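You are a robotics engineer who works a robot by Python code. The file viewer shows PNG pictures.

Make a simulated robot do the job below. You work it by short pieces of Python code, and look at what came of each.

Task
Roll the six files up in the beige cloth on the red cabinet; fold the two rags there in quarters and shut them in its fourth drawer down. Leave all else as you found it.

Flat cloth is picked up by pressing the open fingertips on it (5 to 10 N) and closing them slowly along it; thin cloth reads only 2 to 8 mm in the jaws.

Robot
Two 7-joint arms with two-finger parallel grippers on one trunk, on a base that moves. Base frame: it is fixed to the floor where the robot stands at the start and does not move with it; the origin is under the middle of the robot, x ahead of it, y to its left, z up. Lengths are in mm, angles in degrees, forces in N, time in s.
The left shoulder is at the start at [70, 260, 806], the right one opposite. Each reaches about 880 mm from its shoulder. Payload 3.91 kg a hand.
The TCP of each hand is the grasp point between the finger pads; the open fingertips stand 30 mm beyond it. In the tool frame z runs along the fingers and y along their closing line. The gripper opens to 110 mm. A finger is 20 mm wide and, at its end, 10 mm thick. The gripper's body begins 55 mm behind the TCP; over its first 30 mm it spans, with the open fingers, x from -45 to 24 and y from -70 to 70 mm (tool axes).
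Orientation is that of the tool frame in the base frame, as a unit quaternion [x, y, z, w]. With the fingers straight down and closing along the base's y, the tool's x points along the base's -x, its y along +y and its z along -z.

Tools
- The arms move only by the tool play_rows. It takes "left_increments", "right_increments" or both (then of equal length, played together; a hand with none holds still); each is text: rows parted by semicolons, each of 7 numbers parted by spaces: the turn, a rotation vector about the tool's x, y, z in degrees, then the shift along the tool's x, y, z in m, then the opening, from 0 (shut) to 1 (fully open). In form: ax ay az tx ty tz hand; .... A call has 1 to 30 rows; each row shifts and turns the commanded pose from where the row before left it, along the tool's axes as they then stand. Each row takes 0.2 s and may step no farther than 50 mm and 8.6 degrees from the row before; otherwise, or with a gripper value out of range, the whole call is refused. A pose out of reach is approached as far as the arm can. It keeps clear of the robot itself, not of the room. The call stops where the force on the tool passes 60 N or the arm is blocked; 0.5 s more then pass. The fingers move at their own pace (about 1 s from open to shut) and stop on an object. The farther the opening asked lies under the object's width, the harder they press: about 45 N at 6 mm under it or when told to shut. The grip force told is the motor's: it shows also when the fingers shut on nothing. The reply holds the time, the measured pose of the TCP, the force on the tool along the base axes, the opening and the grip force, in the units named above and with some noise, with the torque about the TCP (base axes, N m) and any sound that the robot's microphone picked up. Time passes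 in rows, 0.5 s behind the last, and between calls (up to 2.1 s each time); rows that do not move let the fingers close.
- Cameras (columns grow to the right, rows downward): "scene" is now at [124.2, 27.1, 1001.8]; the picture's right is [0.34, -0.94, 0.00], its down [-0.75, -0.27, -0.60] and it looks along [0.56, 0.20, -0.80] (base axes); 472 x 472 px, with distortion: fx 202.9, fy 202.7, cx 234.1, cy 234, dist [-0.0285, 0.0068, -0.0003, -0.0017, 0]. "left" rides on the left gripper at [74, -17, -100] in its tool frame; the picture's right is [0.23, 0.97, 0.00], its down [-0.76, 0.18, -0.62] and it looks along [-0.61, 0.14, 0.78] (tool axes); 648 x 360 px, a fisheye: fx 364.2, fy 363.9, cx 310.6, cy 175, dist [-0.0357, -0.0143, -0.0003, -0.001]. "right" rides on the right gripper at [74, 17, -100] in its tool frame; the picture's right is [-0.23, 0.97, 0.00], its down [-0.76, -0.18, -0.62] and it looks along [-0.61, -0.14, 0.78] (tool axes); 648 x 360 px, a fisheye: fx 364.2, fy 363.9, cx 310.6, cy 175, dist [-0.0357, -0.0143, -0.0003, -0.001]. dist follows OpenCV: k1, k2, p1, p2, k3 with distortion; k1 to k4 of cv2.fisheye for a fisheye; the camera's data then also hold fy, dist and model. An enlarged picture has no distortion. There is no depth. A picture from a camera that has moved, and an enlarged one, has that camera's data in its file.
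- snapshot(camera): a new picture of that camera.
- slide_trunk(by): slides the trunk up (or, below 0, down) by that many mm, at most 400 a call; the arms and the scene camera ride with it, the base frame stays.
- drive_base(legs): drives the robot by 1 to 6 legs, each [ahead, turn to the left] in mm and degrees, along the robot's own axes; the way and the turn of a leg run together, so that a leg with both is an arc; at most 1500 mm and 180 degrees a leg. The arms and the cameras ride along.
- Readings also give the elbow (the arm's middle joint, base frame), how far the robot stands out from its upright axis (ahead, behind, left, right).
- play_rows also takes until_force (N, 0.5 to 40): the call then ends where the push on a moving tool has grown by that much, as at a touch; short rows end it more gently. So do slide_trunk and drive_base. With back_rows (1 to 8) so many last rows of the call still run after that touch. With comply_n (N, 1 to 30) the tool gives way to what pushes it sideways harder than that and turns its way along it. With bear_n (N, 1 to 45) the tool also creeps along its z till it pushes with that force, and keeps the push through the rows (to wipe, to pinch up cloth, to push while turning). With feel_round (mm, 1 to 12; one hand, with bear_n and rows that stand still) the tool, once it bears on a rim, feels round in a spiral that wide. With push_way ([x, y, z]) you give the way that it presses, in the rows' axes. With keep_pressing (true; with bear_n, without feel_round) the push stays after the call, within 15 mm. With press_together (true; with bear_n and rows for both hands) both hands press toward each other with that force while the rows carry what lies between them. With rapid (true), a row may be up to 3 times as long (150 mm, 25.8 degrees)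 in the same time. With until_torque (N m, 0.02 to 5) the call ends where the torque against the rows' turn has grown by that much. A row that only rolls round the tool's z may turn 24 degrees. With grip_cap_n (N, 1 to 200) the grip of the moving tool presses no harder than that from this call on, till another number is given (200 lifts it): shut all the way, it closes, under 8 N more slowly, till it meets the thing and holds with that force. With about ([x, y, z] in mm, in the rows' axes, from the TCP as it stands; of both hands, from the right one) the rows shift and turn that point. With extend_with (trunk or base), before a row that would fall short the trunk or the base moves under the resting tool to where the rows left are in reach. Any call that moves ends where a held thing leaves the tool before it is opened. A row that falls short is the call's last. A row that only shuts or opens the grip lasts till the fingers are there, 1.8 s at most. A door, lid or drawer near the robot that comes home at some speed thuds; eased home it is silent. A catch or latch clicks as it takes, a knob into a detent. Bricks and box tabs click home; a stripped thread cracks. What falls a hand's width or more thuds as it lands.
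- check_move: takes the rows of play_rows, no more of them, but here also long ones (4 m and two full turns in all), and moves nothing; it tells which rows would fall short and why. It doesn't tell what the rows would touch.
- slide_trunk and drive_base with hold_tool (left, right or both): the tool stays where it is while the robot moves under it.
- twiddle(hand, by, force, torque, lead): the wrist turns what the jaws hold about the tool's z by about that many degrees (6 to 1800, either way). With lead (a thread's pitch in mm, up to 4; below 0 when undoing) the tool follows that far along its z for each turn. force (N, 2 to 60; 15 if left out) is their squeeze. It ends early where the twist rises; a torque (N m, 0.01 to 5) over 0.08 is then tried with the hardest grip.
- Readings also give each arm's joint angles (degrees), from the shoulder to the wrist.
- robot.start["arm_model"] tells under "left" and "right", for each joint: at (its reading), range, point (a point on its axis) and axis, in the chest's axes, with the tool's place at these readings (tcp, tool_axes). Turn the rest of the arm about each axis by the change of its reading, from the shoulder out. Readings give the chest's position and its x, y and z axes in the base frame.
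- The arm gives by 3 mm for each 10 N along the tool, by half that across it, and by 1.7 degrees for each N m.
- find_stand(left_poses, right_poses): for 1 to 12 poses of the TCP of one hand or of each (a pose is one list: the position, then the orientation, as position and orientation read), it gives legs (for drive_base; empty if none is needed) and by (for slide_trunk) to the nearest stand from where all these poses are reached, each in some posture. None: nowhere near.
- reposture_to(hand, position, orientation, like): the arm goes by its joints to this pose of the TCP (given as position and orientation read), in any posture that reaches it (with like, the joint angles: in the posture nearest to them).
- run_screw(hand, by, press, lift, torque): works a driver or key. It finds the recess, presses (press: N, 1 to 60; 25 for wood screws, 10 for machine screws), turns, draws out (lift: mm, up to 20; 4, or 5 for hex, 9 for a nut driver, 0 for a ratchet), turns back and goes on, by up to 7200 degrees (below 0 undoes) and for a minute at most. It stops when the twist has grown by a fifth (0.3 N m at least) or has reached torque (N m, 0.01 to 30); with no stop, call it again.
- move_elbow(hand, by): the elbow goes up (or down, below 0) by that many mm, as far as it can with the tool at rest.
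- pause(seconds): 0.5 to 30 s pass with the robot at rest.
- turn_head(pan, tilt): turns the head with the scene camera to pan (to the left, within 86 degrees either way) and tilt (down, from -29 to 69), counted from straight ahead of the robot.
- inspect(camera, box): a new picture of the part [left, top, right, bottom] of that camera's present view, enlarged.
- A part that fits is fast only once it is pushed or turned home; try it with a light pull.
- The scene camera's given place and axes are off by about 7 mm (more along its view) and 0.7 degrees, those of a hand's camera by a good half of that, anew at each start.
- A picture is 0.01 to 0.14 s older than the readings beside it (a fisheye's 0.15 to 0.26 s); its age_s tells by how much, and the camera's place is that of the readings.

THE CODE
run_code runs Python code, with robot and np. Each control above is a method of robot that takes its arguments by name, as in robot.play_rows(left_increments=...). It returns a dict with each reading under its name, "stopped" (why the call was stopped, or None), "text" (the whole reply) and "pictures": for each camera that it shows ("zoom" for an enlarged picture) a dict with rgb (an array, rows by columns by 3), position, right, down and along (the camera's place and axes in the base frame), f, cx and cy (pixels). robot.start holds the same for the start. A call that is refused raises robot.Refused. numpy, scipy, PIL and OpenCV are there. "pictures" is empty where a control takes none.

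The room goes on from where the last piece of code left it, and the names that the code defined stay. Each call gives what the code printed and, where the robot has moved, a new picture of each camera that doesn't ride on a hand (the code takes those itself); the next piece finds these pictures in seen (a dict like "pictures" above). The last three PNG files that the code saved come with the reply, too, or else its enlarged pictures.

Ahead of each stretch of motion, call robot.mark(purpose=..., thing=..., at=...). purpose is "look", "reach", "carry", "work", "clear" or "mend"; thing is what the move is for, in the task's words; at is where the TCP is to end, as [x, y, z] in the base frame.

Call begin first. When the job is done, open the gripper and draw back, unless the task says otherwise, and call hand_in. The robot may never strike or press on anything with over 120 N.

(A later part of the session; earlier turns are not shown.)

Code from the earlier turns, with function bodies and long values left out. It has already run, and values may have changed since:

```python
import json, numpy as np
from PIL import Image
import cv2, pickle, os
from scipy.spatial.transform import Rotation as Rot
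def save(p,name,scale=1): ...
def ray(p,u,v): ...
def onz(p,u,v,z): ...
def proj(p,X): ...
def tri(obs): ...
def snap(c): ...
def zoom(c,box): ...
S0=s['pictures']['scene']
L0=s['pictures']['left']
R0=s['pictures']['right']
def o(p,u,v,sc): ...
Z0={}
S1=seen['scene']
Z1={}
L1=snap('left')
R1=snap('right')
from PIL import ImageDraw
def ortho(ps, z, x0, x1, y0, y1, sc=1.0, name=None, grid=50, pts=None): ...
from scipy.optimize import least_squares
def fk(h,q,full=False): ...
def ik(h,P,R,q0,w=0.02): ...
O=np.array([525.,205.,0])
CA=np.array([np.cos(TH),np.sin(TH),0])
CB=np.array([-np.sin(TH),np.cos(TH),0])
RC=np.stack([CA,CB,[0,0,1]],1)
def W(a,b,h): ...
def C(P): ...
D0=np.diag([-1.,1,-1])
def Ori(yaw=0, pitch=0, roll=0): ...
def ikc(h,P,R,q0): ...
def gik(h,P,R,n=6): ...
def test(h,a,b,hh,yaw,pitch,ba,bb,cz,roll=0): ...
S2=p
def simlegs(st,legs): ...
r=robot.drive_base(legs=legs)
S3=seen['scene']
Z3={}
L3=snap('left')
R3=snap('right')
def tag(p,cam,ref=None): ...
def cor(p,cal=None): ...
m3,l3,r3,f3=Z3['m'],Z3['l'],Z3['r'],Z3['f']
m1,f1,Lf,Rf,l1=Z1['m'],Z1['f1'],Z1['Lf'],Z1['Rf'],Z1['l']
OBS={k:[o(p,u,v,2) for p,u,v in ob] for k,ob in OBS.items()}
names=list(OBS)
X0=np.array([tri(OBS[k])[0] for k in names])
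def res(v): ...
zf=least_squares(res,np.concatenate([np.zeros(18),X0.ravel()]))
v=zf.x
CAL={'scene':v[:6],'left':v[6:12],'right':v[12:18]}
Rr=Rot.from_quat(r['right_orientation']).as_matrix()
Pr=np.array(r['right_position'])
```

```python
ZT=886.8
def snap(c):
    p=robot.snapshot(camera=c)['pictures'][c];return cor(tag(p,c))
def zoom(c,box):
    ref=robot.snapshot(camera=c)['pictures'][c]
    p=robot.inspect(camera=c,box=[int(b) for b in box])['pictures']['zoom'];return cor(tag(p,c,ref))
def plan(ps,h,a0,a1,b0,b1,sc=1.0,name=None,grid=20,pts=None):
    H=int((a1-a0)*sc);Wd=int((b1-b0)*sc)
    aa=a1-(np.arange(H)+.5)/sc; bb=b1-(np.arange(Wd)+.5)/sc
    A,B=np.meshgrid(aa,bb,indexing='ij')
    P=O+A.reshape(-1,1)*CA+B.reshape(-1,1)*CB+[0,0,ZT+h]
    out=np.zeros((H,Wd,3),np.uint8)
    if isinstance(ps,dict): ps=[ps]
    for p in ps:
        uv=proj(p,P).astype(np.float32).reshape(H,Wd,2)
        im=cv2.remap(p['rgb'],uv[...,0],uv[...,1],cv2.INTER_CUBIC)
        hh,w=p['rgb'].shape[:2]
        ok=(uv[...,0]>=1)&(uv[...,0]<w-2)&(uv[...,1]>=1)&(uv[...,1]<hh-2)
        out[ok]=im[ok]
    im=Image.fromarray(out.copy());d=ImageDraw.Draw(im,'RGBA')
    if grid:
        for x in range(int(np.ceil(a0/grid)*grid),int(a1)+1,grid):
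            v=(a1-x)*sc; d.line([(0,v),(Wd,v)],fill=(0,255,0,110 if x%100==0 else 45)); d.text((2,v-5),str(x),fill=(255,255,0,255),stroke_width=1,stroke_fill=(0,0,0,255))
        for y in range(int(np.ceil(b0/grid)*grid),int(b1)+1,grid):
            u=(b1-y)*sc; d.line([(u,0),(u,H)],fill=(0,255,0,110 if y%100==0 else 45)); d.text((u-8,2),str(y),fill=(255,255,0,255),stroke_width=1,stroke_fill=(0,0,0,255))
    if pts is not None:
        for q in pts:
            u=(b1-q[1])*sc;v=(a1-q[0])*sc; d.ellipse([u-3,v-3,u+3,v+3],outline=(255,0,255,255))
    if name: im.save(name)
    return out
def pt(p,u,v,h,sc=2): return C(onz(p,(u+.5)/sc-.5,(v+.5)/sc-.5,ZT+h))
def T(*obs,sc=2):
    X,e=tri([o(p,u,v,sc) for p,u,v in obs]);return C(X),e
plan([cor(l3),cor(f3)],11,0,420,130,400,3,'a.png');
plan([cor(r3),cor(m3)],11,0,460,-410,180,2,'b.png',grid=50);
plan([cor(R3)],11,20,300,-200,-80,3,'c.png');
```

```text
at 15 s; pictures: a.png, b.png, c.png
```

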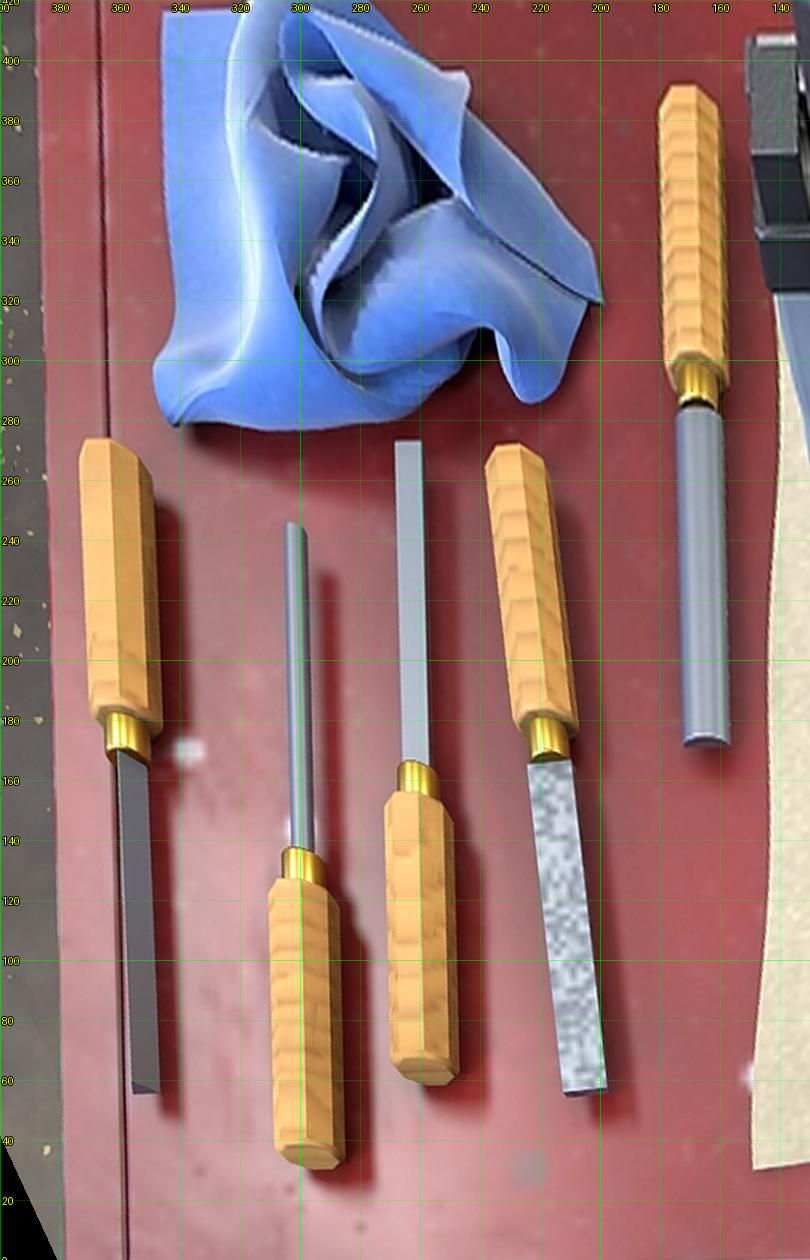

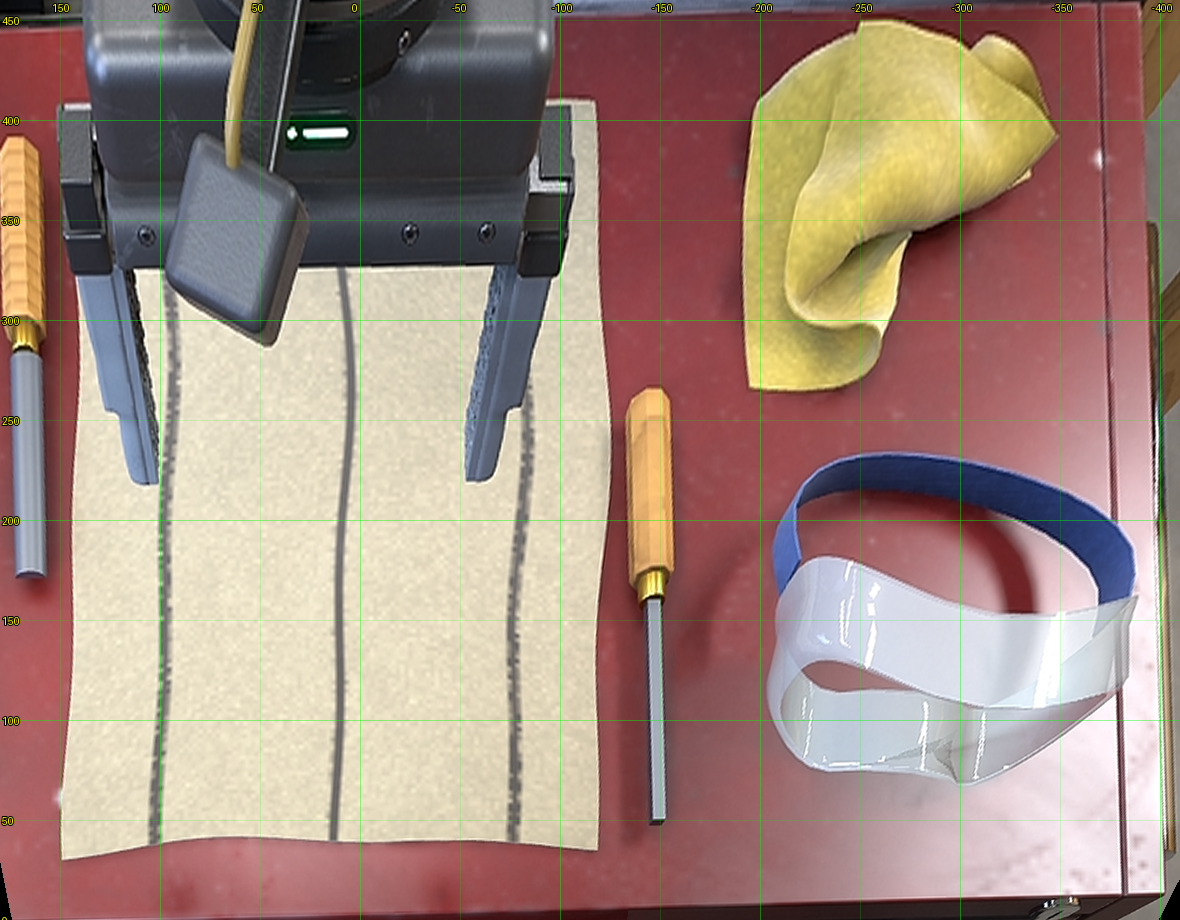

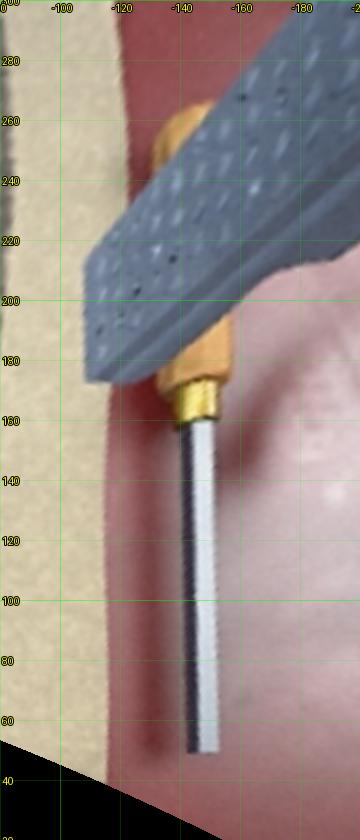

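```python
print('goggle strap',T((cor(r3),296,522),(cor(R3),178,296)),T((cor(r3),308,490),(cor(R3),163,322)))
from scipy.spatial.transform import Slerp
ST={}
def upd(rr):
    global r
    r=rr
    for h in ('left','right'):
        if h+'_position' in rr:
            R=Rot.from_quat(rr[h+'_orientation']).as_matrix();ST.setdefault(h,{'g':110.})
            ST[h]['R']=R;ST[h]['tip']=C(np.array(rr[h+'_position'])+30*R[:,2])
    return rr
upd(r)
def angs(R):
    M=RC.T@R@D0.T;e=Rot.from_matrix(M).as_euler('XYZ',degrees=True);return np.array([e[2],-e[1],e[0]])
def show(hs=('left','right')):
    for h in hs:
        print(h,'tip',ST[h]['tip'],'ypr',angs(ST[h]['R']),'open',r[h+'_opening'],'grip',r[h+'_finger_force'],'F',RC.T@np.array(r[h+'_wrist_force']),'q',np.round(r[h+'_joint angles']).astype(int))
    ex=[l for l in r['text'].split('\n') if not l.startswith(('left_','right_','clock','trunk tr','robot x','stands','chest','head'))]
    print('t',r['clock'],'stopped',r['stopped'],ex)
def wp(a=None,b=None,h=None,o=None,g=None,v=45,n=None,w=8.0):
    return dict(p=[a,b,h],o=o,g=g,v=v,n=n,w=w)
def tcp_of(tip,R): return W(*tip)-30*R[:,2]
def build(paths,smooth=True):
    hs=list(paths);N=len(paths[hs[0]]);cur={h:(ST[h]['tip'].copy(),ST[h]['R'].copy(),ST[h]['g']) for h in hs}
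    seq={h:[cur[h]] for h in hs}
    for i in range(N):
        n=1;nx={}
        for h in hs:
            w_=paths[h][i];p0,R0_,g0=cur[h]
            p1=np.array([p0[k] if w_['p'][k] is None else w_['p'][k] for k in range(3)],float)
            R1_=R0_ if w_['o'] is None else (Ori(*w_['o']) if len(np.shape(w_['o']))==1 else w_['o'])
            g1=g0 if w_['g'] is None else w_['g'];nx[h]=(p1,R1_,g1)
            an=np.degrees(Rot.from_matrix(R0_.T@R1_).magnitude())
            n=max(n,int(np.ceil(np.linalg.norm(tcp_of(p1,R1_)-tcp_of(p0,R0_))/w_['v']-1e-6)),int(np.ceil(an/w_['w']-1e-6)),w_['n'] or 1)
        for h in hs:
            p0,R0_,g0=cur[h];p1,R1_,g1=nx[h];rv=Rot.from_matrix(R0_.T@R1_).as_rotvec()
            for k in range(1,n+1):
                t=k/n;seq[h].append((p0+(p1-p0)*t,R0_@Rot.from_rotvec(rv*t).as_matrix(),g0+(g1-g0)*t))
            cur[h]=nx[h]
    rows={}
    for h in hs:
        q=seq[h];P=np.array([x[0] for x in q])
        if smooth and len(P)>2:
            Q=P.copy()
            for k in range(1,len(P)-1):
                d0=P[k]-P[k-1];d1=P[k+1]-P[k];l0=np.linalg.norm(d0);l1=np.linalg.norm(d1);l=min(l0,l1)
                if l>8: Q[k]=P[k]+0.18*l*(d1/l1-d0/l0)
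            P=Q
        out=[]
        for k in range(1,len(q)):
            Ra,Rb=q[k-1][1],q[k][1];rv=np.degrees(Rot.from_matrix(Ra.T@Rb).as_rotvec())
            t=Ra.T@(tcp_of(P[k],Rb)-tcp_of(P[k-1],Ra))/1000
            out.append(list(rv)+list(t)+[float(np.clip(q[k][2]/110,0,1))])
        rows[h]=out
    return rows,cur
def txt(rows): return '; '.join(' '.join('%.5f'%x for x in rw) for rw in rows)
def chk(**paths):
    rows,cur=build(paths);print({h:len(v) for h,v in rows.items()})
    print(robot.check_move(**{h+'_increments':txt(v[:30]) for h,v in rows.items()})['text'])
def go(left=None,right=None,smooth=True,quiet=False,**kw):
    paths={h:p for h,p in (('left',left),('right',right)) if p is not None}
    rows,cur=build(paths,smooth);n=len(next(iter(rows.values())))
    for i in range(0,n,30):
        rr=robot.play_rows(**{h+'_increments':txt(v[i:i+30]) for h,v in rows.items()},**kw);upd(rr)
        for h in paths: ST[h]['g']=rows[h][min(i+30,n)-1][6]*110
        if rr['stopped']: break
    if not quiet: show(list(paths))
    return rr
def mark(pu,th,tip): robot.mark(purpose=pu,thing=th,at=[round(float(x),1) for x in W(tip[0],tip[1],tip[2]+30)])
show()
FILES={'F1':((270,361),(57,352)),'F2':((34,297),(244,301.5)),'F3':((63,258.5),(272,264)),'F4':((267,228),(56,205)),'F5':((386,170),(173,164.5)),'F6':((261,-143.5),(50,-148))}
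def grip_pt(k,d=62):
    b_,t_=map(np.array,FILES[k]);u=(t_-b_)/np.linalg.norm(t_-b_);return b_+d*u,np.degrees(np.arctan(u[1]/u[0]))
for k in FILES: print(k,grip_pt(k))
g,y=grip_pt('F6')
chk(right=[wp(155,-60,120,(-90,0),70),wp(g[0],g[1],60,(y-180,0),34),wp(h=6)])
```

```text
goggle strap (array([ 151.4, -203.7,   25.2]), [0.1, 0.1]) (array([ 153.1, -202.9,   44.3]), [0.3, 0.3])
left tip [ 21.3 408.4 246.3] ypr [ 0.5  0.1 -0. ] open 110.0 grip 0.0 F [-0.2  0.1 -0.2] q [-15 134  34 130 -68  38 156]
right tip [110.7  25.3 145.9] ypr [ 0.5 -0.  -0. ] open 110.0 grip 0.1 F [-0.2  0.   0. ] q [ 138   -8 -134  106  -30   34 -157]
t 15.5 stopped None []
F1 (array([208.1, 358.4]), np.float64(2.4195092166563366))
F2 (array([ 96. , 298.3]), np.float64(1.2275788321345442))
F3 (array([125. , 260.1]), np.float64(1.507435758774968))
F4 (array([205.4, 221.3]), np.float64(6.220949921159603))
F5 (array([324. , 168.4]), np.float64(1.4791398023060378))
F6 (array([ 199. , -144.8]), np.float64(1.2217626906301928))
{'right': 26}
every row is in reach
at 15 s; pictures: scene
```

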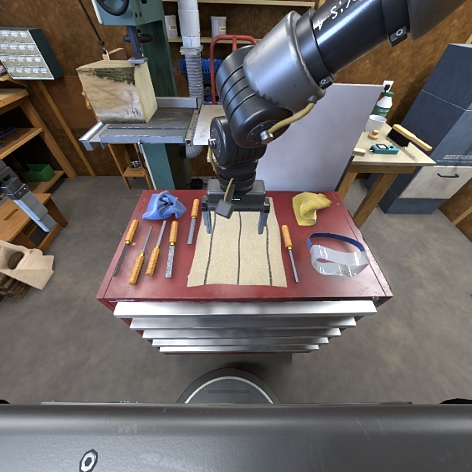

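```python
g,y=grip_pt('F6')
mark('reach','the square file',(g[0],g[1],60))
go(right=[wp(155,-60,120,(-90,0),70),wp(g[0],g[1],60,(y-180,0),34)])
g3,y3=grip_pt('F3',66)
def chest_pose(P,R):
    Rc=np.array(r['chest axes']).T;return Rc.T@(P-np.array(r['chest position'])),Rc.T@R
Rt=Ori(y3,0);Pt=tcp_of((g3[0],g3[1],90),Rt)
q,e=ik('left',*chest_pose(Pt,Rt),[115,25,-122,105,-55,10,150]);print(q,e)
mark('reach','the flat file',(g3[0],g3[1],90))
upd(robot.reposture_to(hand='left',position=list(Pt),orientation=list(Rot.from_matrix(Rt).as_quat()),like=list(q)));show()
L4=snap('left');R4=snap('right');save(L4,'a.png',2);save(R4,'b.png',2)
```

```text
right tip [ 199.8 -145.3   58.8] ypr [-178.8    0.1   -0. ] open 34.0 grip 0.1 F [0.1 0.1 0.1] q [ 114   18 -126   99  -60   19  -12]
t 20.6 stopped None ["right joints allow a turn about the tool's z of: [190.0, -160.0]"]
[ 106.3   34.3 -100.5  115.2  -83.    12.   171. ] 2.077784976731655
Traceback (most recent call last):
  File "code19", line 11, in <module>
    upd(robot.reposture_to(hand='left',position=list(Pt),orientation=list(Rot.from_matrix(Rt).as_quat()),like=list(q)));show()
        ~~~~~~~~~~~~~~~~~~^^^^^^^^^^^^^^^^^^^^^^^^^^^^^^^^^^^^^^^^^^^^^^^^^^^^^^^^^^^^^^^^^^^^^^^^^^^^^^^^^^^^^^^^^^^^
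Refused: it found no way there; nothing moved
at 21 s; pictures: scene
```

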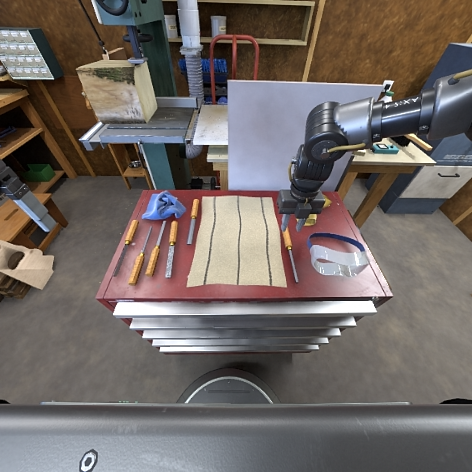

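```python
def tipof(h,q):
    P,R=fk(h,q);Rc=np.array(r['chest axes']).T;return C(Rc@(P+30*R[:,2])+np.array(r['chest position']))
q0=np.array(r['left_joint angles'])
for hh in (90,160,240):
  Rt=Ori(y3-180,0);Pt=tcp_of((g3[0],g3[1],hh),Rt)
  for qs in ([115,25,-122,105,-55,10,0],[90,30,-90,105,-70,0,0]):
    q,e=ik('left',*chest_pose(Pt,Rt),qs);print(hh,q,round(e,1))
    print(np.array([tipof('left',q0+(q-q0)*t) for t in np.linspace(0,1,7)]).round().astype(int).tolist())
```

```text
90 [ 121.3   29.1 -125.   117.3  -61.4   15.9   -5.2] 0.0
[[22, 408, 247], [5, 473, 215], [15, 452, 149], [48, 362, 101], [71, 260, 83], [84, 214, 72], [129, 260, 90]]
90 [ 106.4   34.2 -100.5  115.7  -83.    11.6   -8. ] 0.0
[[22, 408, 247], [5, 481, 221], [7, 481, 156], [36, 416, 99], [68, 326, 73], [92, 263, 69], [129, 260, 90]]
160 [ 129.4   29.5 -122.4  116.   -65.3   25.5   -6.6] 0.0
[[22, 408, 247], [3, 471, 224], [14, 449, 169], [50, 362, 134], [74, 263, 128], [89, 218, 129], [129, 260, 160]]
160 [ 117.4   33.4 -102.7  114.6  -83.    21.8   -9. ] 0.0
[[22, 408, 247], [3, 478, 228], [8, 472, 173], [41, 404, 130], [74, 314, 119], [96, 255, 127], [129, 260, 160]]
240 [ 137.9   28.4 -120.6  110.9  -70.5   36.7  -11.5] 0.0
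[[22, 408, 247], [2, 471, 234], [15, 449, 188], [54, 364, 166], [80, 269, 174], [97, 224, 191], [129, 260, 240]]
240 [ 130.1   31.  -107.4  109.6  -83.    33.3  -13.6] 0.0
[[22, 408, 247], [2, 476, 237], [11, 465, 191], [49, 392, 163], [82, 302, 168], [102, 248, 190], [129, 260, 240]]
at 21 s; pictures: none, as the robot has not moved
```

```python
Rt=Ori(y3-180,0);Pt=tcp_of((g3[0],g3[1],115),Rt)
q,e=ik('left',*chest_pose(Pt,Rt),[121,29,-125,117,-61,16,-5]);print(q,e)
mark('reach','the flat file',(g3[0],g3[1],115))
upd(robot.reposture_to(hand='left',position=[float(x) for x in Pt],orientation=[float(x) for x in Rot.from_matrix(Rt).as_quat()],like=[float(x) for x in q]));show()
L4=snap('left');R4=snap('right');save(L4,'a.png',2);save(R4,'b.png',2)
```

```text
[ 124.4   29.3 -124.2  117.1  -62.6   19.3   -5.4] 0.0006391394591290392
Traceback (most recent call last):
  File "code21", line 5, in <module>
    upd(robot.reposture_to(hand='left',position=[float(x) for x in Pt],orientation=[float(x) for x in Rot.from_matrix(Rt).as_quat()],like=[float(x) for x in q]));show()
        ~~~~~~~~~~~~~~~~~~^^^^^^^^^^^^^^^^^^^^^^^^^^^^^^^^^^^^^^^^^^^^^^^^^^^^^^^^^^^^^^^^^^^^^^^^^^^^^^^^^^^^^^^^^^^^^^^^^^^^^^^^^^^^^^^^^^^^^^^^^^^^^^^^^^^^^^
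Refused: it found no way there; nothing moved
at 21 s; pictures: scene
```

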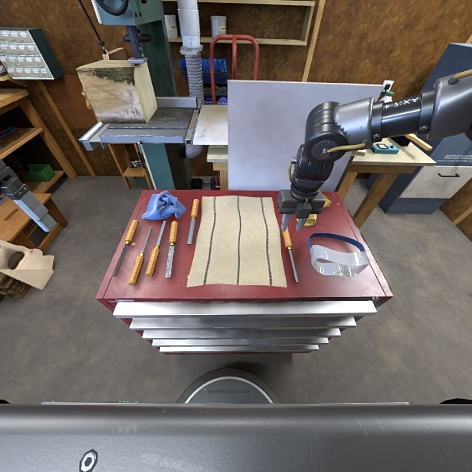

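```python
chk(left=[wp(75,335,180,(-90,0),70),wp(g3[0],g3[1],115,(y3-180,0),30),wp(h=6)])
chk(left=[wp(g3[0],g3[1],115,(y3,0),30),wp(h=6),wp(h=60),wp(168,-34,40,(-90,0))])
for t in np.linspace(0,1,9):
    qq=q0+(q-q0)*t;P,R,pts=fk('left',qq,True);print(qq.round(),P,R[:,2].round(2),pts[3],pts[5])
```

```text
{'left': 27}
left hand would fall short: row 25, 26, 27 (row 25: joint 1, 2 at its end (1 is at the shoulder); short by 13.0 mm and 0.0 degrees; another posture of the arm reaches the last pose; with extend_with the robot looks for a place from which the rows are in reach)
{'left': 22}
left hand would fall short: row 6, 7, 8, 11, 12, 13, 14, 15, 16, 17, 18, 19, 20, 21, 22 (row 6: joint 1, 2, 7 at its end (1 is at the shoulder); short by 12.0 mm and 0.0 degrees; another posture of the arm reaches the last pose; with extend_with the robot looks for a place from which the rows are in reach)
[-15. 134.  34. 130. -68.  38. 156.] [369.6 376.1 -42.9] [ 0.  0. -1.] [167.2 522.5 256.5] [369.1 376.  147.1]
[  2. 120.  14. 128. -67.  36. 136.] [352.1 437.9 -59.6] [ 0.1 -0.2 -1. ] [ 92.8 582.2 199.5] [331.7 472.  126.2]
[ 20. 107.  -6. 126. -67.  33. 116.] [ 347.4  452.5 -104.8] [ 0.2 -0.4 -0.9] [ 62.  621.9 114.6] [313.8 525.   67.6]
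[ 37.  94. -25. 125. -66.  31.  96.] [ 365.   418.7 -153.2] [ 0.2 -0.6 -0.8] [ 82.7 638.3  29.7] [331.6 526.1  -0.1]
[ 54.  81. -45. 123. -65.  29.  76.] [ 393.5  350.3 -184.5] [ 0.1 -0.7 -0.7] [146.4 630.8 -27.6] [376.  480.2 -46.9]
[ 72.  68. -65. 122. -65.  26.  55.] [ 416.   272.3 -196.6] [-0.  -0.7 -0.7] [231.4 601.4 -38.6] [423.6 404.4 -60.3]
[ 89.  55. -85. 120. -64.  24.  35.] [ 428.2  213.  -200.1] [-0.1 -0.6 -0.8] [310.5 553.7   0.6] [455.4 322.9 -47.5]
[ 107.   42. -104.  119.  -63.   22.   15.] [ 443.5  195.3 -198.6] [-0.1 -0.3 -0.9] [359.2 492.5  79.9] [469.6 259.1 -21.5]
[ 124.   29. -124.  117.  -63.   19.   -5.] [ 475.6  228.  -174.5] [ 0. -0. -1.] [362.5 422.8 179.1] [475.4 228.2  15.5]
at 21 s; pictures: scene
```

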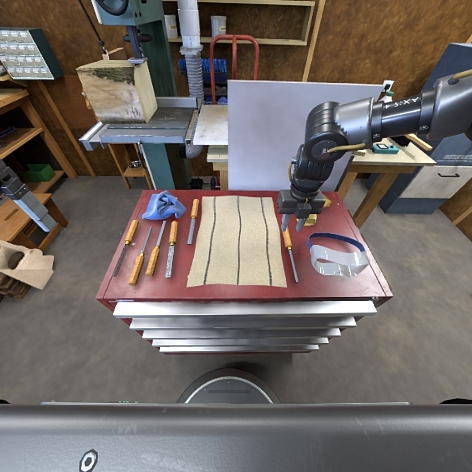

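```python
done=False
for tip,yaw in (((125,260,170),-178.5),((125,260,240),-178.5),((90,330,200),-178.5),((90,330,200),-90),((60,380,240),-90),((40,400,246),-45),((60,450,246),-90),((21,408,246),0)):
    Rt=Ori(yaw,0);Pt=tcp_of(tip,Rt)
    for qs in ([124,29,-124,117,-62,19,175+yaw],[110,45,-95,117,-82,19,160+yaw],[150,30,-145,117,-35,40,175+yaw]):
        q,e=ik('left',*chest_pose(Pt,Rt),qs)
        if e>1: continue
        try:
            mark('reach','the flat file',tip)
            rr=robot.reposture_to(hand='left',position=[float(x) for x in Pt],orientation=[float(x) for x in Rot.from_matrix(Rt).as_quat()],like=[float(x) for x in q])
            upd(rr);done=True;print('ok',tip,yaw,q);break
        except robot.Refused as ex: print(tip,yaw,q.round(),ex)
    if done: break
show()
```

```text
(125, 260, 170) -178.5 [ 131.   30. -122.  117.  -65.   27.   -6.] it found no way there; nothing moved
(125, 260, 170) -178.5 [ 119.   33. -103.  115.  -83.   23.   -8.] it found no way there; nothing moved
(125, 260, 170) -178.5 [ 143.   19. -146.  118.  -40.   30.   -2.] it found no way there; nothing moved
(125, 260, 240) -178.5 [ 139.   29. -121.  112.  -70.   37.  -11.] it found no way there; nothing moved
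(125, 260, 240) -178.5 [ 130.   31. -107.  111.  -83.   33.  -13.] it found no way there; nothing moved
(125, 260, 240) -178.5 [ 151.   18. -146.  114.  -42.   42.   -5.] it found no way there; nothing moved
(90, 330, 200) -178.5 [ 139.   40. -125.  123.  -70.   30.  -13.] it found no way there; nothing moved
(90, 330, 200) -178.5 [ 130.   44. -109.  122.  -83.   28.  -14.] it found no way there; nothing moved
(90, 330, 200) -178.5 [ 150.   32. -146.  123.  -51.   32.  -11.] it found no way there; nothing moved
(90, 330, 200) -90 [ 139.   40. -125.  123.  -70.   30.   76.] it found no way there; nothing moved
(90, 330, 200) -90 [ 129.   44. -109.  122.  -83.   28.   75.] it found no way there; nothing moved
(90, 330, 200) -90 [ 150.   32. -146.  123.  -51.   32.   78.] it found no way there; nothing moved
(60, 380, 240) -90 [ 148.   47. -127.  124.  -78.   36.   67.] it found no way there; nothing moved
(60, 380, 240) -90 [ 144.   49. -120.  124.  -83.   35.   67.] it found no way there; nothing moved
(60, 380, 240) -90 [ 158.   40. -146.  124.  -61.   37.   69.] it found no way there; nothing moved
(40, 400, 246) -45 [ 152.   51. -127.  126.  -82.   37.  110.] it found no way there; nothing moved
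(40, 400, 246) -45 [ 150.   52. -125.  126.  -83.   37.  110.] it found no way there; nothing moved
(40, 400, 246) -45 [ 162.   44. -146.  127.  -66.   38.  111.] it found no way there; nothing moved
(60, 450, 246) -90 [ 155.   52. -137.  117.  -83.   35.   51.] it found no way there; nothing moved
(60, 450, 246) -90 [ 155.   52. -137.  117.  -83.   35.   51.] it found no way there; nothing moved
(60, 450, 246) -90 [ 159.   49. -146.  118.  -75.   36.   52.] it found no way there; nothing moved
(21, 408, 246) 0 [ 154.   54. -127.  129.  -83.   38.  155.] it found no way there; nothing moved
(21, 408, 246) 0 [ 154.   54. -127.  129.  -83.   38.  155.] it found no way there; nothing moved
(21, 408, 246) 0 [ 165.   47. -146.  130.  -68.   38.  156.] it found no way there; nothing moved
left tip [ 22.1 407.5 246.4] ypr [ 0.5  0.1 -0. ] open 110.0 grip 0.1 F [-0.  -0.1 -0.1] q [-15 134  34 130 -68  38 156]
right tip [ 199.8 -145.3   58.8] ypr [-178.8    0.1   -0. ] open 34.0 grip 0.1 F [0.1 0.1 0.1] q [ 114   18 -126   99  -60   19  -12]
t 20.6 stopped None ["right joints allow a turn about the tool's z of: [190.0, -160.0]"]
at 21 s; pictures: scene
```

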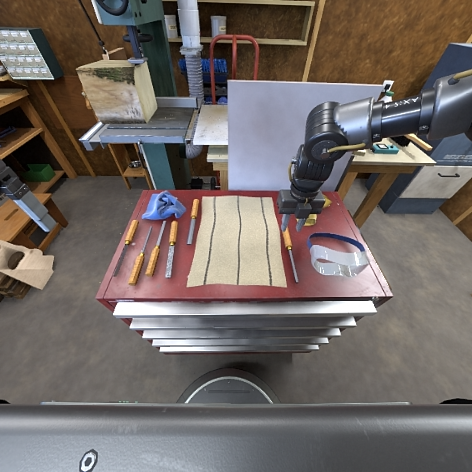

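```python
BOX=np.array([[x,y,z] for x,y,z in [(10,65,30),(-10,65,30),(10,-65,30),(-10,-65,30),(-45,70,-55),(-45,-70,-55),(24,70,-55),(24,-70,-55),(95,-17,-90)]],float)
def pathq(q1):
    Rc=np.array(r['chest axes']).T;ch=np.array(r['chest position']);Ps=[];cl=1e9;tilt=0
    for t in np.linspace(0,1,21):
        P,R=fk('left',q0+(q1-q0)*t);P=Rc@P+ch;R=Rc@R;Ps.append(P);tilt=max(tilt,np.degrees(np.arccos(min(1,-R[2,2]))))
        for B in BOX:
            c=C(P+R@B);d=np.linalg.norm([max(0,-c[0]),max(0,c[1]-385),max(0,c[2]-22)]);cl=min(cl,d)
    Ps=np.array(Ps);u=Ps[-1]-Ps[0];tt=np.clip((Ps-Ps[0])@u/(u@u+1e-9),0,1)
    return round(min(Ps[0,2],Ps[-1,2])-Ps[:,2].min()),round(np.linalg.norm(Ps-Ps[0]-tt[:,None]*u,axis=1).max()),round(cl),round(tilt)
cands=[]
for tip in ((125,260,130),(125,260,150),(96,298,130),(96,298,150),(208,358,110),(208,358,140),(208,358,170),(205,221,130),(205,221,160),(324,168,130),(324,168,170),(150,420,140),(100,480,120)):
    Rt=Ori(-178.5,0);Pt=tcp_of(tip,Rt)
    for qs in ([124,29,-124,117,-62,19,-5],[140,20,-146,117,-35,30,-5]):
        q,e=ik('left',*chest_pose(Pt,Rt),qs)
        if e<1: m_=pathq(q);cands.append((tip,q,m_));print(tip,q.round(),m_)
```

```text
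(125, 260, 130) [ 126.   30. -124.  118.  -63.   21.   -5.] (29, 109, 62, 45)
(125, 260, 130) [ 138.   20. -146.  119.  -40.   24.   -1.] (34, 108, 55, 55)
(125, 260, 150) [ 129.   30. -123.  117.  -64.   24.   -5.] (36, 106, 77, 46)
(125, 260, 150) [ 141.   19. -146.  119.  -40.   27.   -2.] (38, 108, 71, 55)
(96, 298, 130) [ 129.   36. -125.  125.  -64.   20.   -6.] (29, 110, 61, 42)
(96, 298, 130) [ 140.   27. -146.  125.  -44.   21.   -4.] (34, 102, 55, 50)
(96, 298, 150) [ 132.   36. -124.  124.  -65.   23.   -6.] (35, 106, 77, 42)
(96, 298, 150) [ 143.   27. -146.  125.  -44.   24.   -4.] (37, 103, 71, 51)
(208, 358, 110) [ 124.   33. -135.   96.  -62.   25.  -30.] (63, 132, 8, 45)
(208, 358, 110) [ 128.   28. -146.   98.  -51.   29.  -26.] (68, 134, 1, 50)
(208, 358, 140) [ 127.   32. -135.   95.  -64.   28.  -31.] (74, 131, 28, 46)
(208, 358, 140) [ 132.   28. -146.   97.  -53.   32.  -27.] (79, 138, 22, 51)
(208, 358, 170) [ 130.   31. -135.   94.  -66.   32.  -33.] (88, 130, 46, 47)
(208, 358, 170) [ 135.   27. -146.   96.  -55.   36.  -28.] (91, 143, 41, 52)
(205, 221, 130) [ 122.   19. -126.   97.  -62.   27.  -14.] (48, 125, 45, 51)
(205, 221, 130) [ 132.   11. -146.  100.  -39.   33.   -5.] (52, 122, 38, 60)
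(205, 221, 160) [ 125.   19. -125.   96.  -64.   31.  -15.] (60, 120, 66, 52)
(205, 221, 160) [ 135.   11. -146.   99.  -39.   37.   -6.] (60, 123, 61, 61)
(324, 168, 130) [ 117.   -4. -146.   57.  -50.   52.  -23.] (133, 181, 0, 67)
(324, 168, 130) [ 117.   -4. -146.   57.  -50.   52.  -23.] (133, 181, 0, 67)
(324, 168, 170) [ 119.   -5. -146.   54.  -55.   56.  -27.] (157, 192, 0, 68)
(324, 168, 170) [ 119.   -5. -146.   54.  -55.   56.  -27.] (157, 192, 0, 68)
(150, 420, 140) [ 132.   44. -136.  106.  -69.   24.  -34.] (64, 126, 36, 40)
(150, 420, 140) [ 137.   41. -146.  107.  -60.   26.  -32.] (69, 122, 31, 44)
(100, 480, 120) [ 136.   56. -139.  112.  -73.   19.  -41.] (51, 116, 60, 33)
(100, 480, 120) [ 140.   54. -146.  113.  -68.   20.  -40.] (55, 111, 45, 36)
at 21 s; pictures: none, as the robot has not moved
```

```python
def try_q(q,h='left'):
    Rc=np.array(r['chest axes']).T;ch=np.array(r['chest position']);P,R=fk(h,q);P=Rc@P+ch;R=Rc@R
    try:
        upd(robot.reposture_to(hand=h,position=[float(x) for x in P],orientation=[float(x) for x in Rot.from_matrix(R).as_quat()],like=[float(x) for x in q]));return True
    except robot.Refused as ex: print(np.round(q),ex);return False
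qT=cands[2][1]
mark('reach','the flat file',(125,260,150))
ok=try_q(qT)
if not ok:
    for t in (0.75,0.6,0.5,0.4,0.3):
        if try_q(q0+(qT-q0)*t):
            print('part',t);show(['left']);ok=try_q(qT);break
print(ok);show()
```

```text
[ 129.   30. -123.  117.  -64.   24.   -5.] it found no way there; nothing moved
part 0.75
left tip [ 77.8 228.9 121.5] ypr [-125.7   -8.4  -36. ] open 110.0 grip 0.0 F [ 0.4  0.2 -0.6] q [ 94  56 -86 120 -64  28  35]
t 24.7 stopped None []
True
left tip [124.7 260.8 150. ] ypr [-178.7   -0.2    0.2] open 110.0 grip 0.1 F [ 0.1 -0.2 -0.1] q [ 127   30 -120  117  -67   24   -6]
right tip [ 199.6 -145.    59.1] ypr [-178.6    0.1   -0. ] open 34.0 grip 0.0 F [-0.  -0.1 -0.1] q [ 114   18 -126   99  -60   19  -13]
t 26.5 stopped None []
at 26 s; pictures: scene
```

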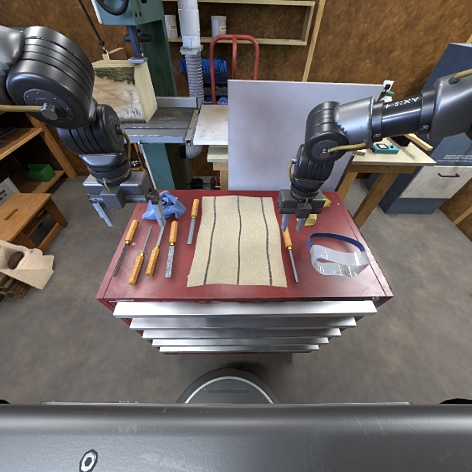

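```python
go(left=[wp(g3[0],g3[1],70,(y3-180,0),45,v=25),wp(h=40,g=31,v=15)])
L4=snap('left');R4=snap('right')
plan([L4],10.5,40,280,220,330,4,'a.png',grid=10,pts=[g3]);plan([R4],10.5,60,280,-200,-100,4,'b.png',grid=10,pts=[grip_pt('F6')[0]]);save(L4,'c.png',2)
```

```text
left tip [129.9 259.2  39.7] ypr [-178.4   -0.    -0.1] open 30.8 grip 0.0 F [ 0.1 -0.2  0.1] q [ 114   29 -124  116  -62    9   -6]
t 28.3 stopped None ["left joints allow a turn about the tool's z of: [170.0, -180.0]"]
at 28 s; pictures: scene, a.png, b.png, c.png
```

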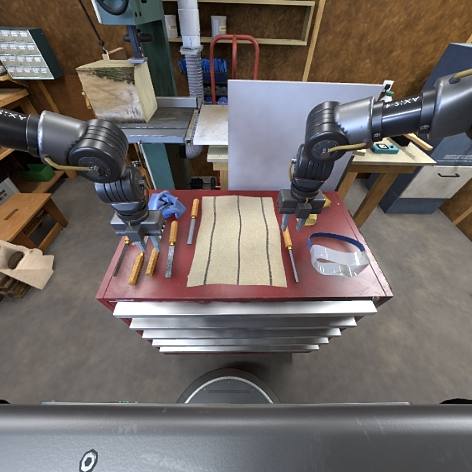

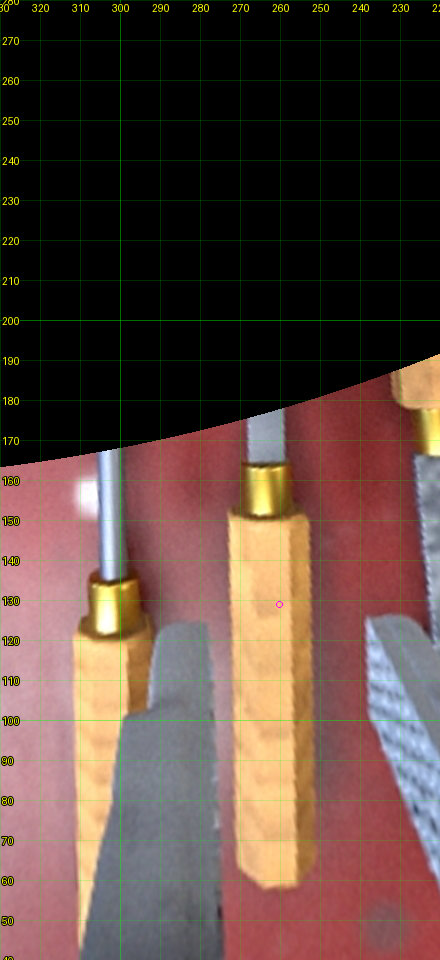

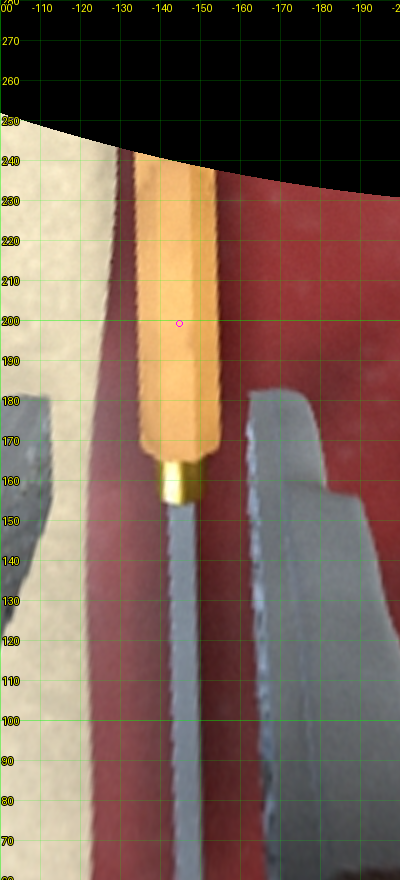

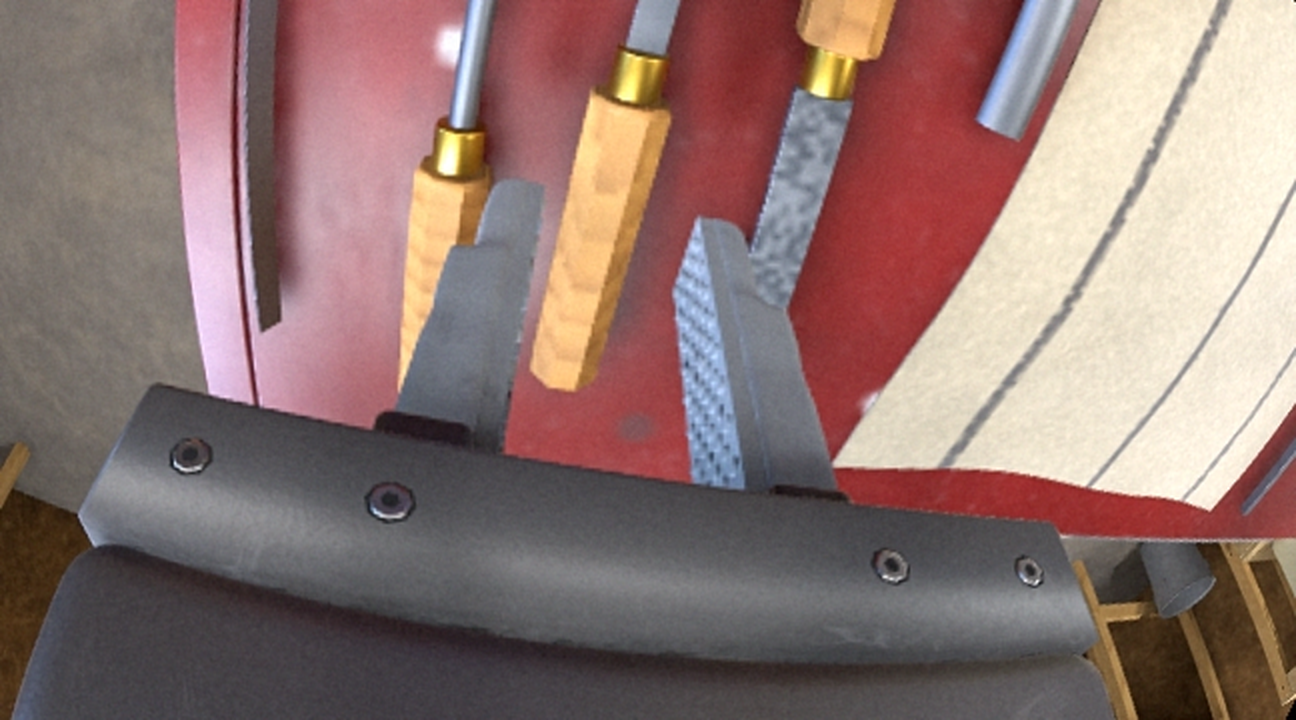

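```python
def toolpt(h,p,u,v,ax,val,sc=2):
    R=ST[h]['R'];P=tcp_of(ST[h]['tip'],R);oo,d=ray(p,(u+.5)/sc-.5,(v+.5)/sc-.5);oo=R.T@(oo-P);d=R.T@d;return oo+d*(val-oo[ax])/d[ax]
zl=zoom('left',[230,70,390,170]);zr=zoom('right',[230,70,410,170]);save(zl,'a.png',1.5);save(zr,'b.png',1.5)
for h,p in (('left',zl),('right',zr)):
    R=ST[h]['R'];P=tcp_of(ST[h]['tip'],R);w=r[h+'_opening']/2
    im=Image.fromarray(p['rgb']).resize((972,972),Image.LANCZOS);d=ImageDraw.Draw(im)
    for sg in (1,-1):
        uv=(proj(p,[P+R@np.array(x) for x in ([10,sg*w,0],[10,sg*w,30],[-10,sg*w,30],[-10,sg*w,0],[-10,sg*w,30],[10,sg*w,30],[10,sg*(w+10),30],[10,sg*(w+10),10])])+.5)*1.5
        d.line([tuple(x) for x in uv],fill=(0,255,0))
    im.save('a.png' if h=='left' else 'b.png')
```

```text
at 28 s; pictures: a.png, b.png
```

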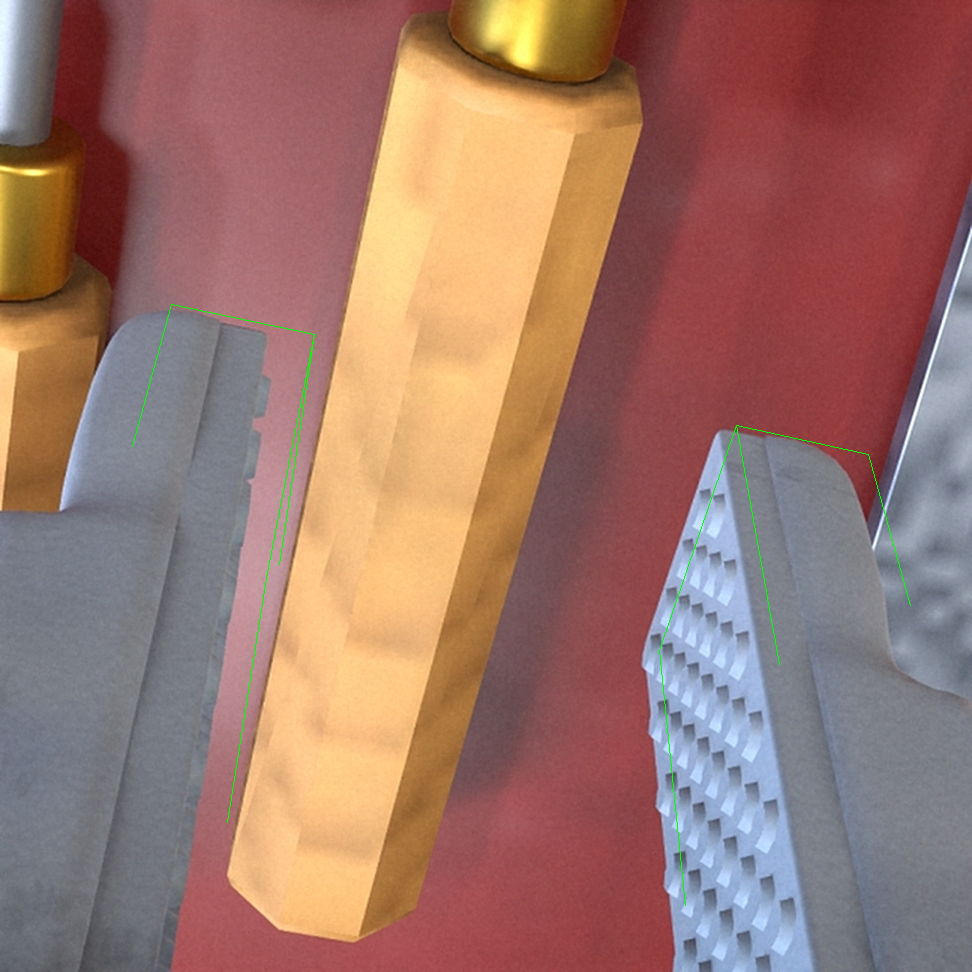

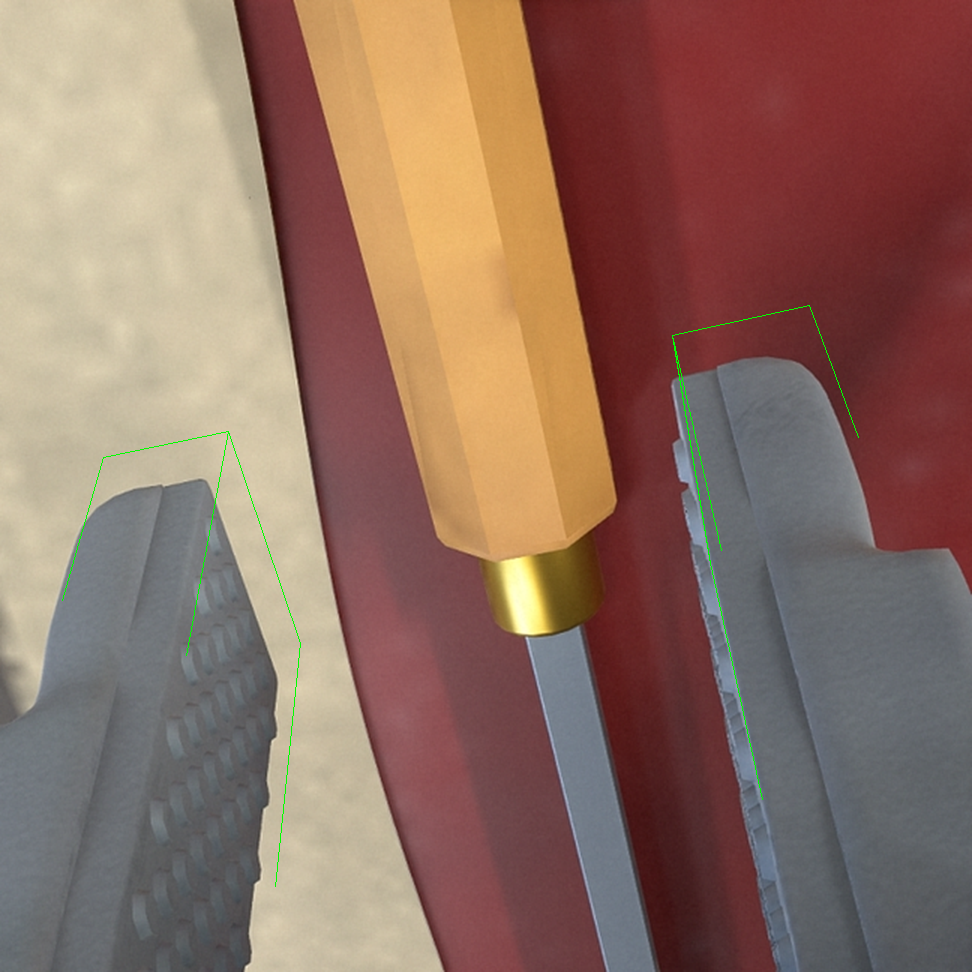

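```python
def uncor(p):
    c=CAL[p['cam']];Rr=p['Rref'];dR=Rot.from_rotvec(Rr@np.radians(c[3:])).as_matrix()
    q=dict(p);q['position']=np.array(p['position'])-Rr@c[:3]
    for k in ('right','down','along'): q[k]=dR.T@np.array(p[k])
    return q
L4u,zlu,zru=uncor(L4),uncor(zl),uncor(zr)
OBS['gs'].append(o(L4u,635,427,2));OBS['NL'].append(o(L4u,836,466,2));OBS['NR'].append(o(L4u,1212,511,2))
FO=[]
for h,p,lst in (('left',zlu,[(1,-1,265,333),(1,1,722,431),(-1,1,643,660)]),('right',zru,[(1,-1,206,480),(-1,-1,277,683),(1,1,673,383)])):
    R=ST[h]['R'];P=tcp_of(ST[h]['tip'],R);w=r[h+'_opening']/2+0.8
    for sx,sy,u,vv in lst: FO.append((P+R@np.array([sx*9.5,sy*w,29.7]),o(p,u,vv,1.5)))
for sy,u,vv in ((1,287,421),(-1,653,426)): FO.append((Pr+Rr@np.array([9.5,sy*55.8,29.7]),o(m3,u,vv,2)))
def res2(v):
    cal={'scene':v[:6],'left':v[6:12],'right':v[12:18]};out=list(res(v))
    for X,(p,u,w) in FO:
        oo,d=ray(cor(p,cal),u,w);out+=list(np.cross(X-oo,d)/(0.5 if p['cam']!='scene' else 1.0))
    return np.array(out)
zf=least_squares(res2,v);v=zf.x;CAL={'scene':v[:6],'left':v[6:12],'right':v[12:18]}
print(np.round(v[:18].reshape(3,6),2).tolist(),zf.cost)
for k,x in zip(names,v[18:].reshape(-1,3)): print(k,x,C(x),tri([(cor(p),u,w) for p,u,w in OBS[k]])[1])
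plan([cor(l3),cor(f3)],10.5,0,420,130,400,3,'a.png');plan([cor(L4u)],10.5,40,280,220,330,4,'b.png',grid=10,pts=[g3])
```

```text
[[0.8, 3.24, 9.14, 0.47, 0.57, -0.86], [3.82, 0.71, -2.4, -0.17, -0.22, -0.14], [-1.21, -3.4, 5.87, -0.09, -0.24, 0.07]] 27.538976955323946
NL [544.4 359.6 884.2] [ 35.6 151.6  -2.6] [0.3, 0.7, 1.0, 0.9, 0.6, 1.6, 0.8]
NR [577.1  89.2 884.1] [  39.5 -120.7   -2.7] [0.1, 0.3, 0.3, 0.4, 1.4, 0.8, 0.8, 0.7]
FR [954.7 129.9 884.2] [ 419.3 -120.2   -2.6] [1.1, 0.8, 0.3]
ws [665.1 566.1 882.8] [177.5 344.3  -4. ] [0.8, 0.9, 0.8, 0.7, 0.7]
F4t [559.8 415.3 893.8] [ 56.8 205.4   7. ] [0.3, 0.7, 0.5, 0.3]
F3t [767.2 496.7 895. ] [271.7 264.5   8.2] [0.7, 1.0, 0.3, 0.6]
F6t [590.4  63.2 895.1] [  50.  -147.9    8.3] [0.6, 0.5, 0.1]
F5t [680.9 388.8 892.4] [174.5 166.3   5.6] [1.5, 0.5, 0.7, 1.6]
gs [536.8 436.1 882.6] [ 36.1 228.6  -4.2] [0.3, 0.6, 0.4, 0.2]
gr [486.  566.9 882.6] [ -0.5 364.   -4.2] [0.7, 1.0, 0.7]
BL [479.6 583.8 129.5] [  -5.1  381.5 -757.3] [0.5, 0.5]
BR [ 581.4 -199.4  134.2] [  13.3 -408.1 -752.6] [1.5, 2.2, 0.8]
at 28 s; pictures: a.png, b.png
```

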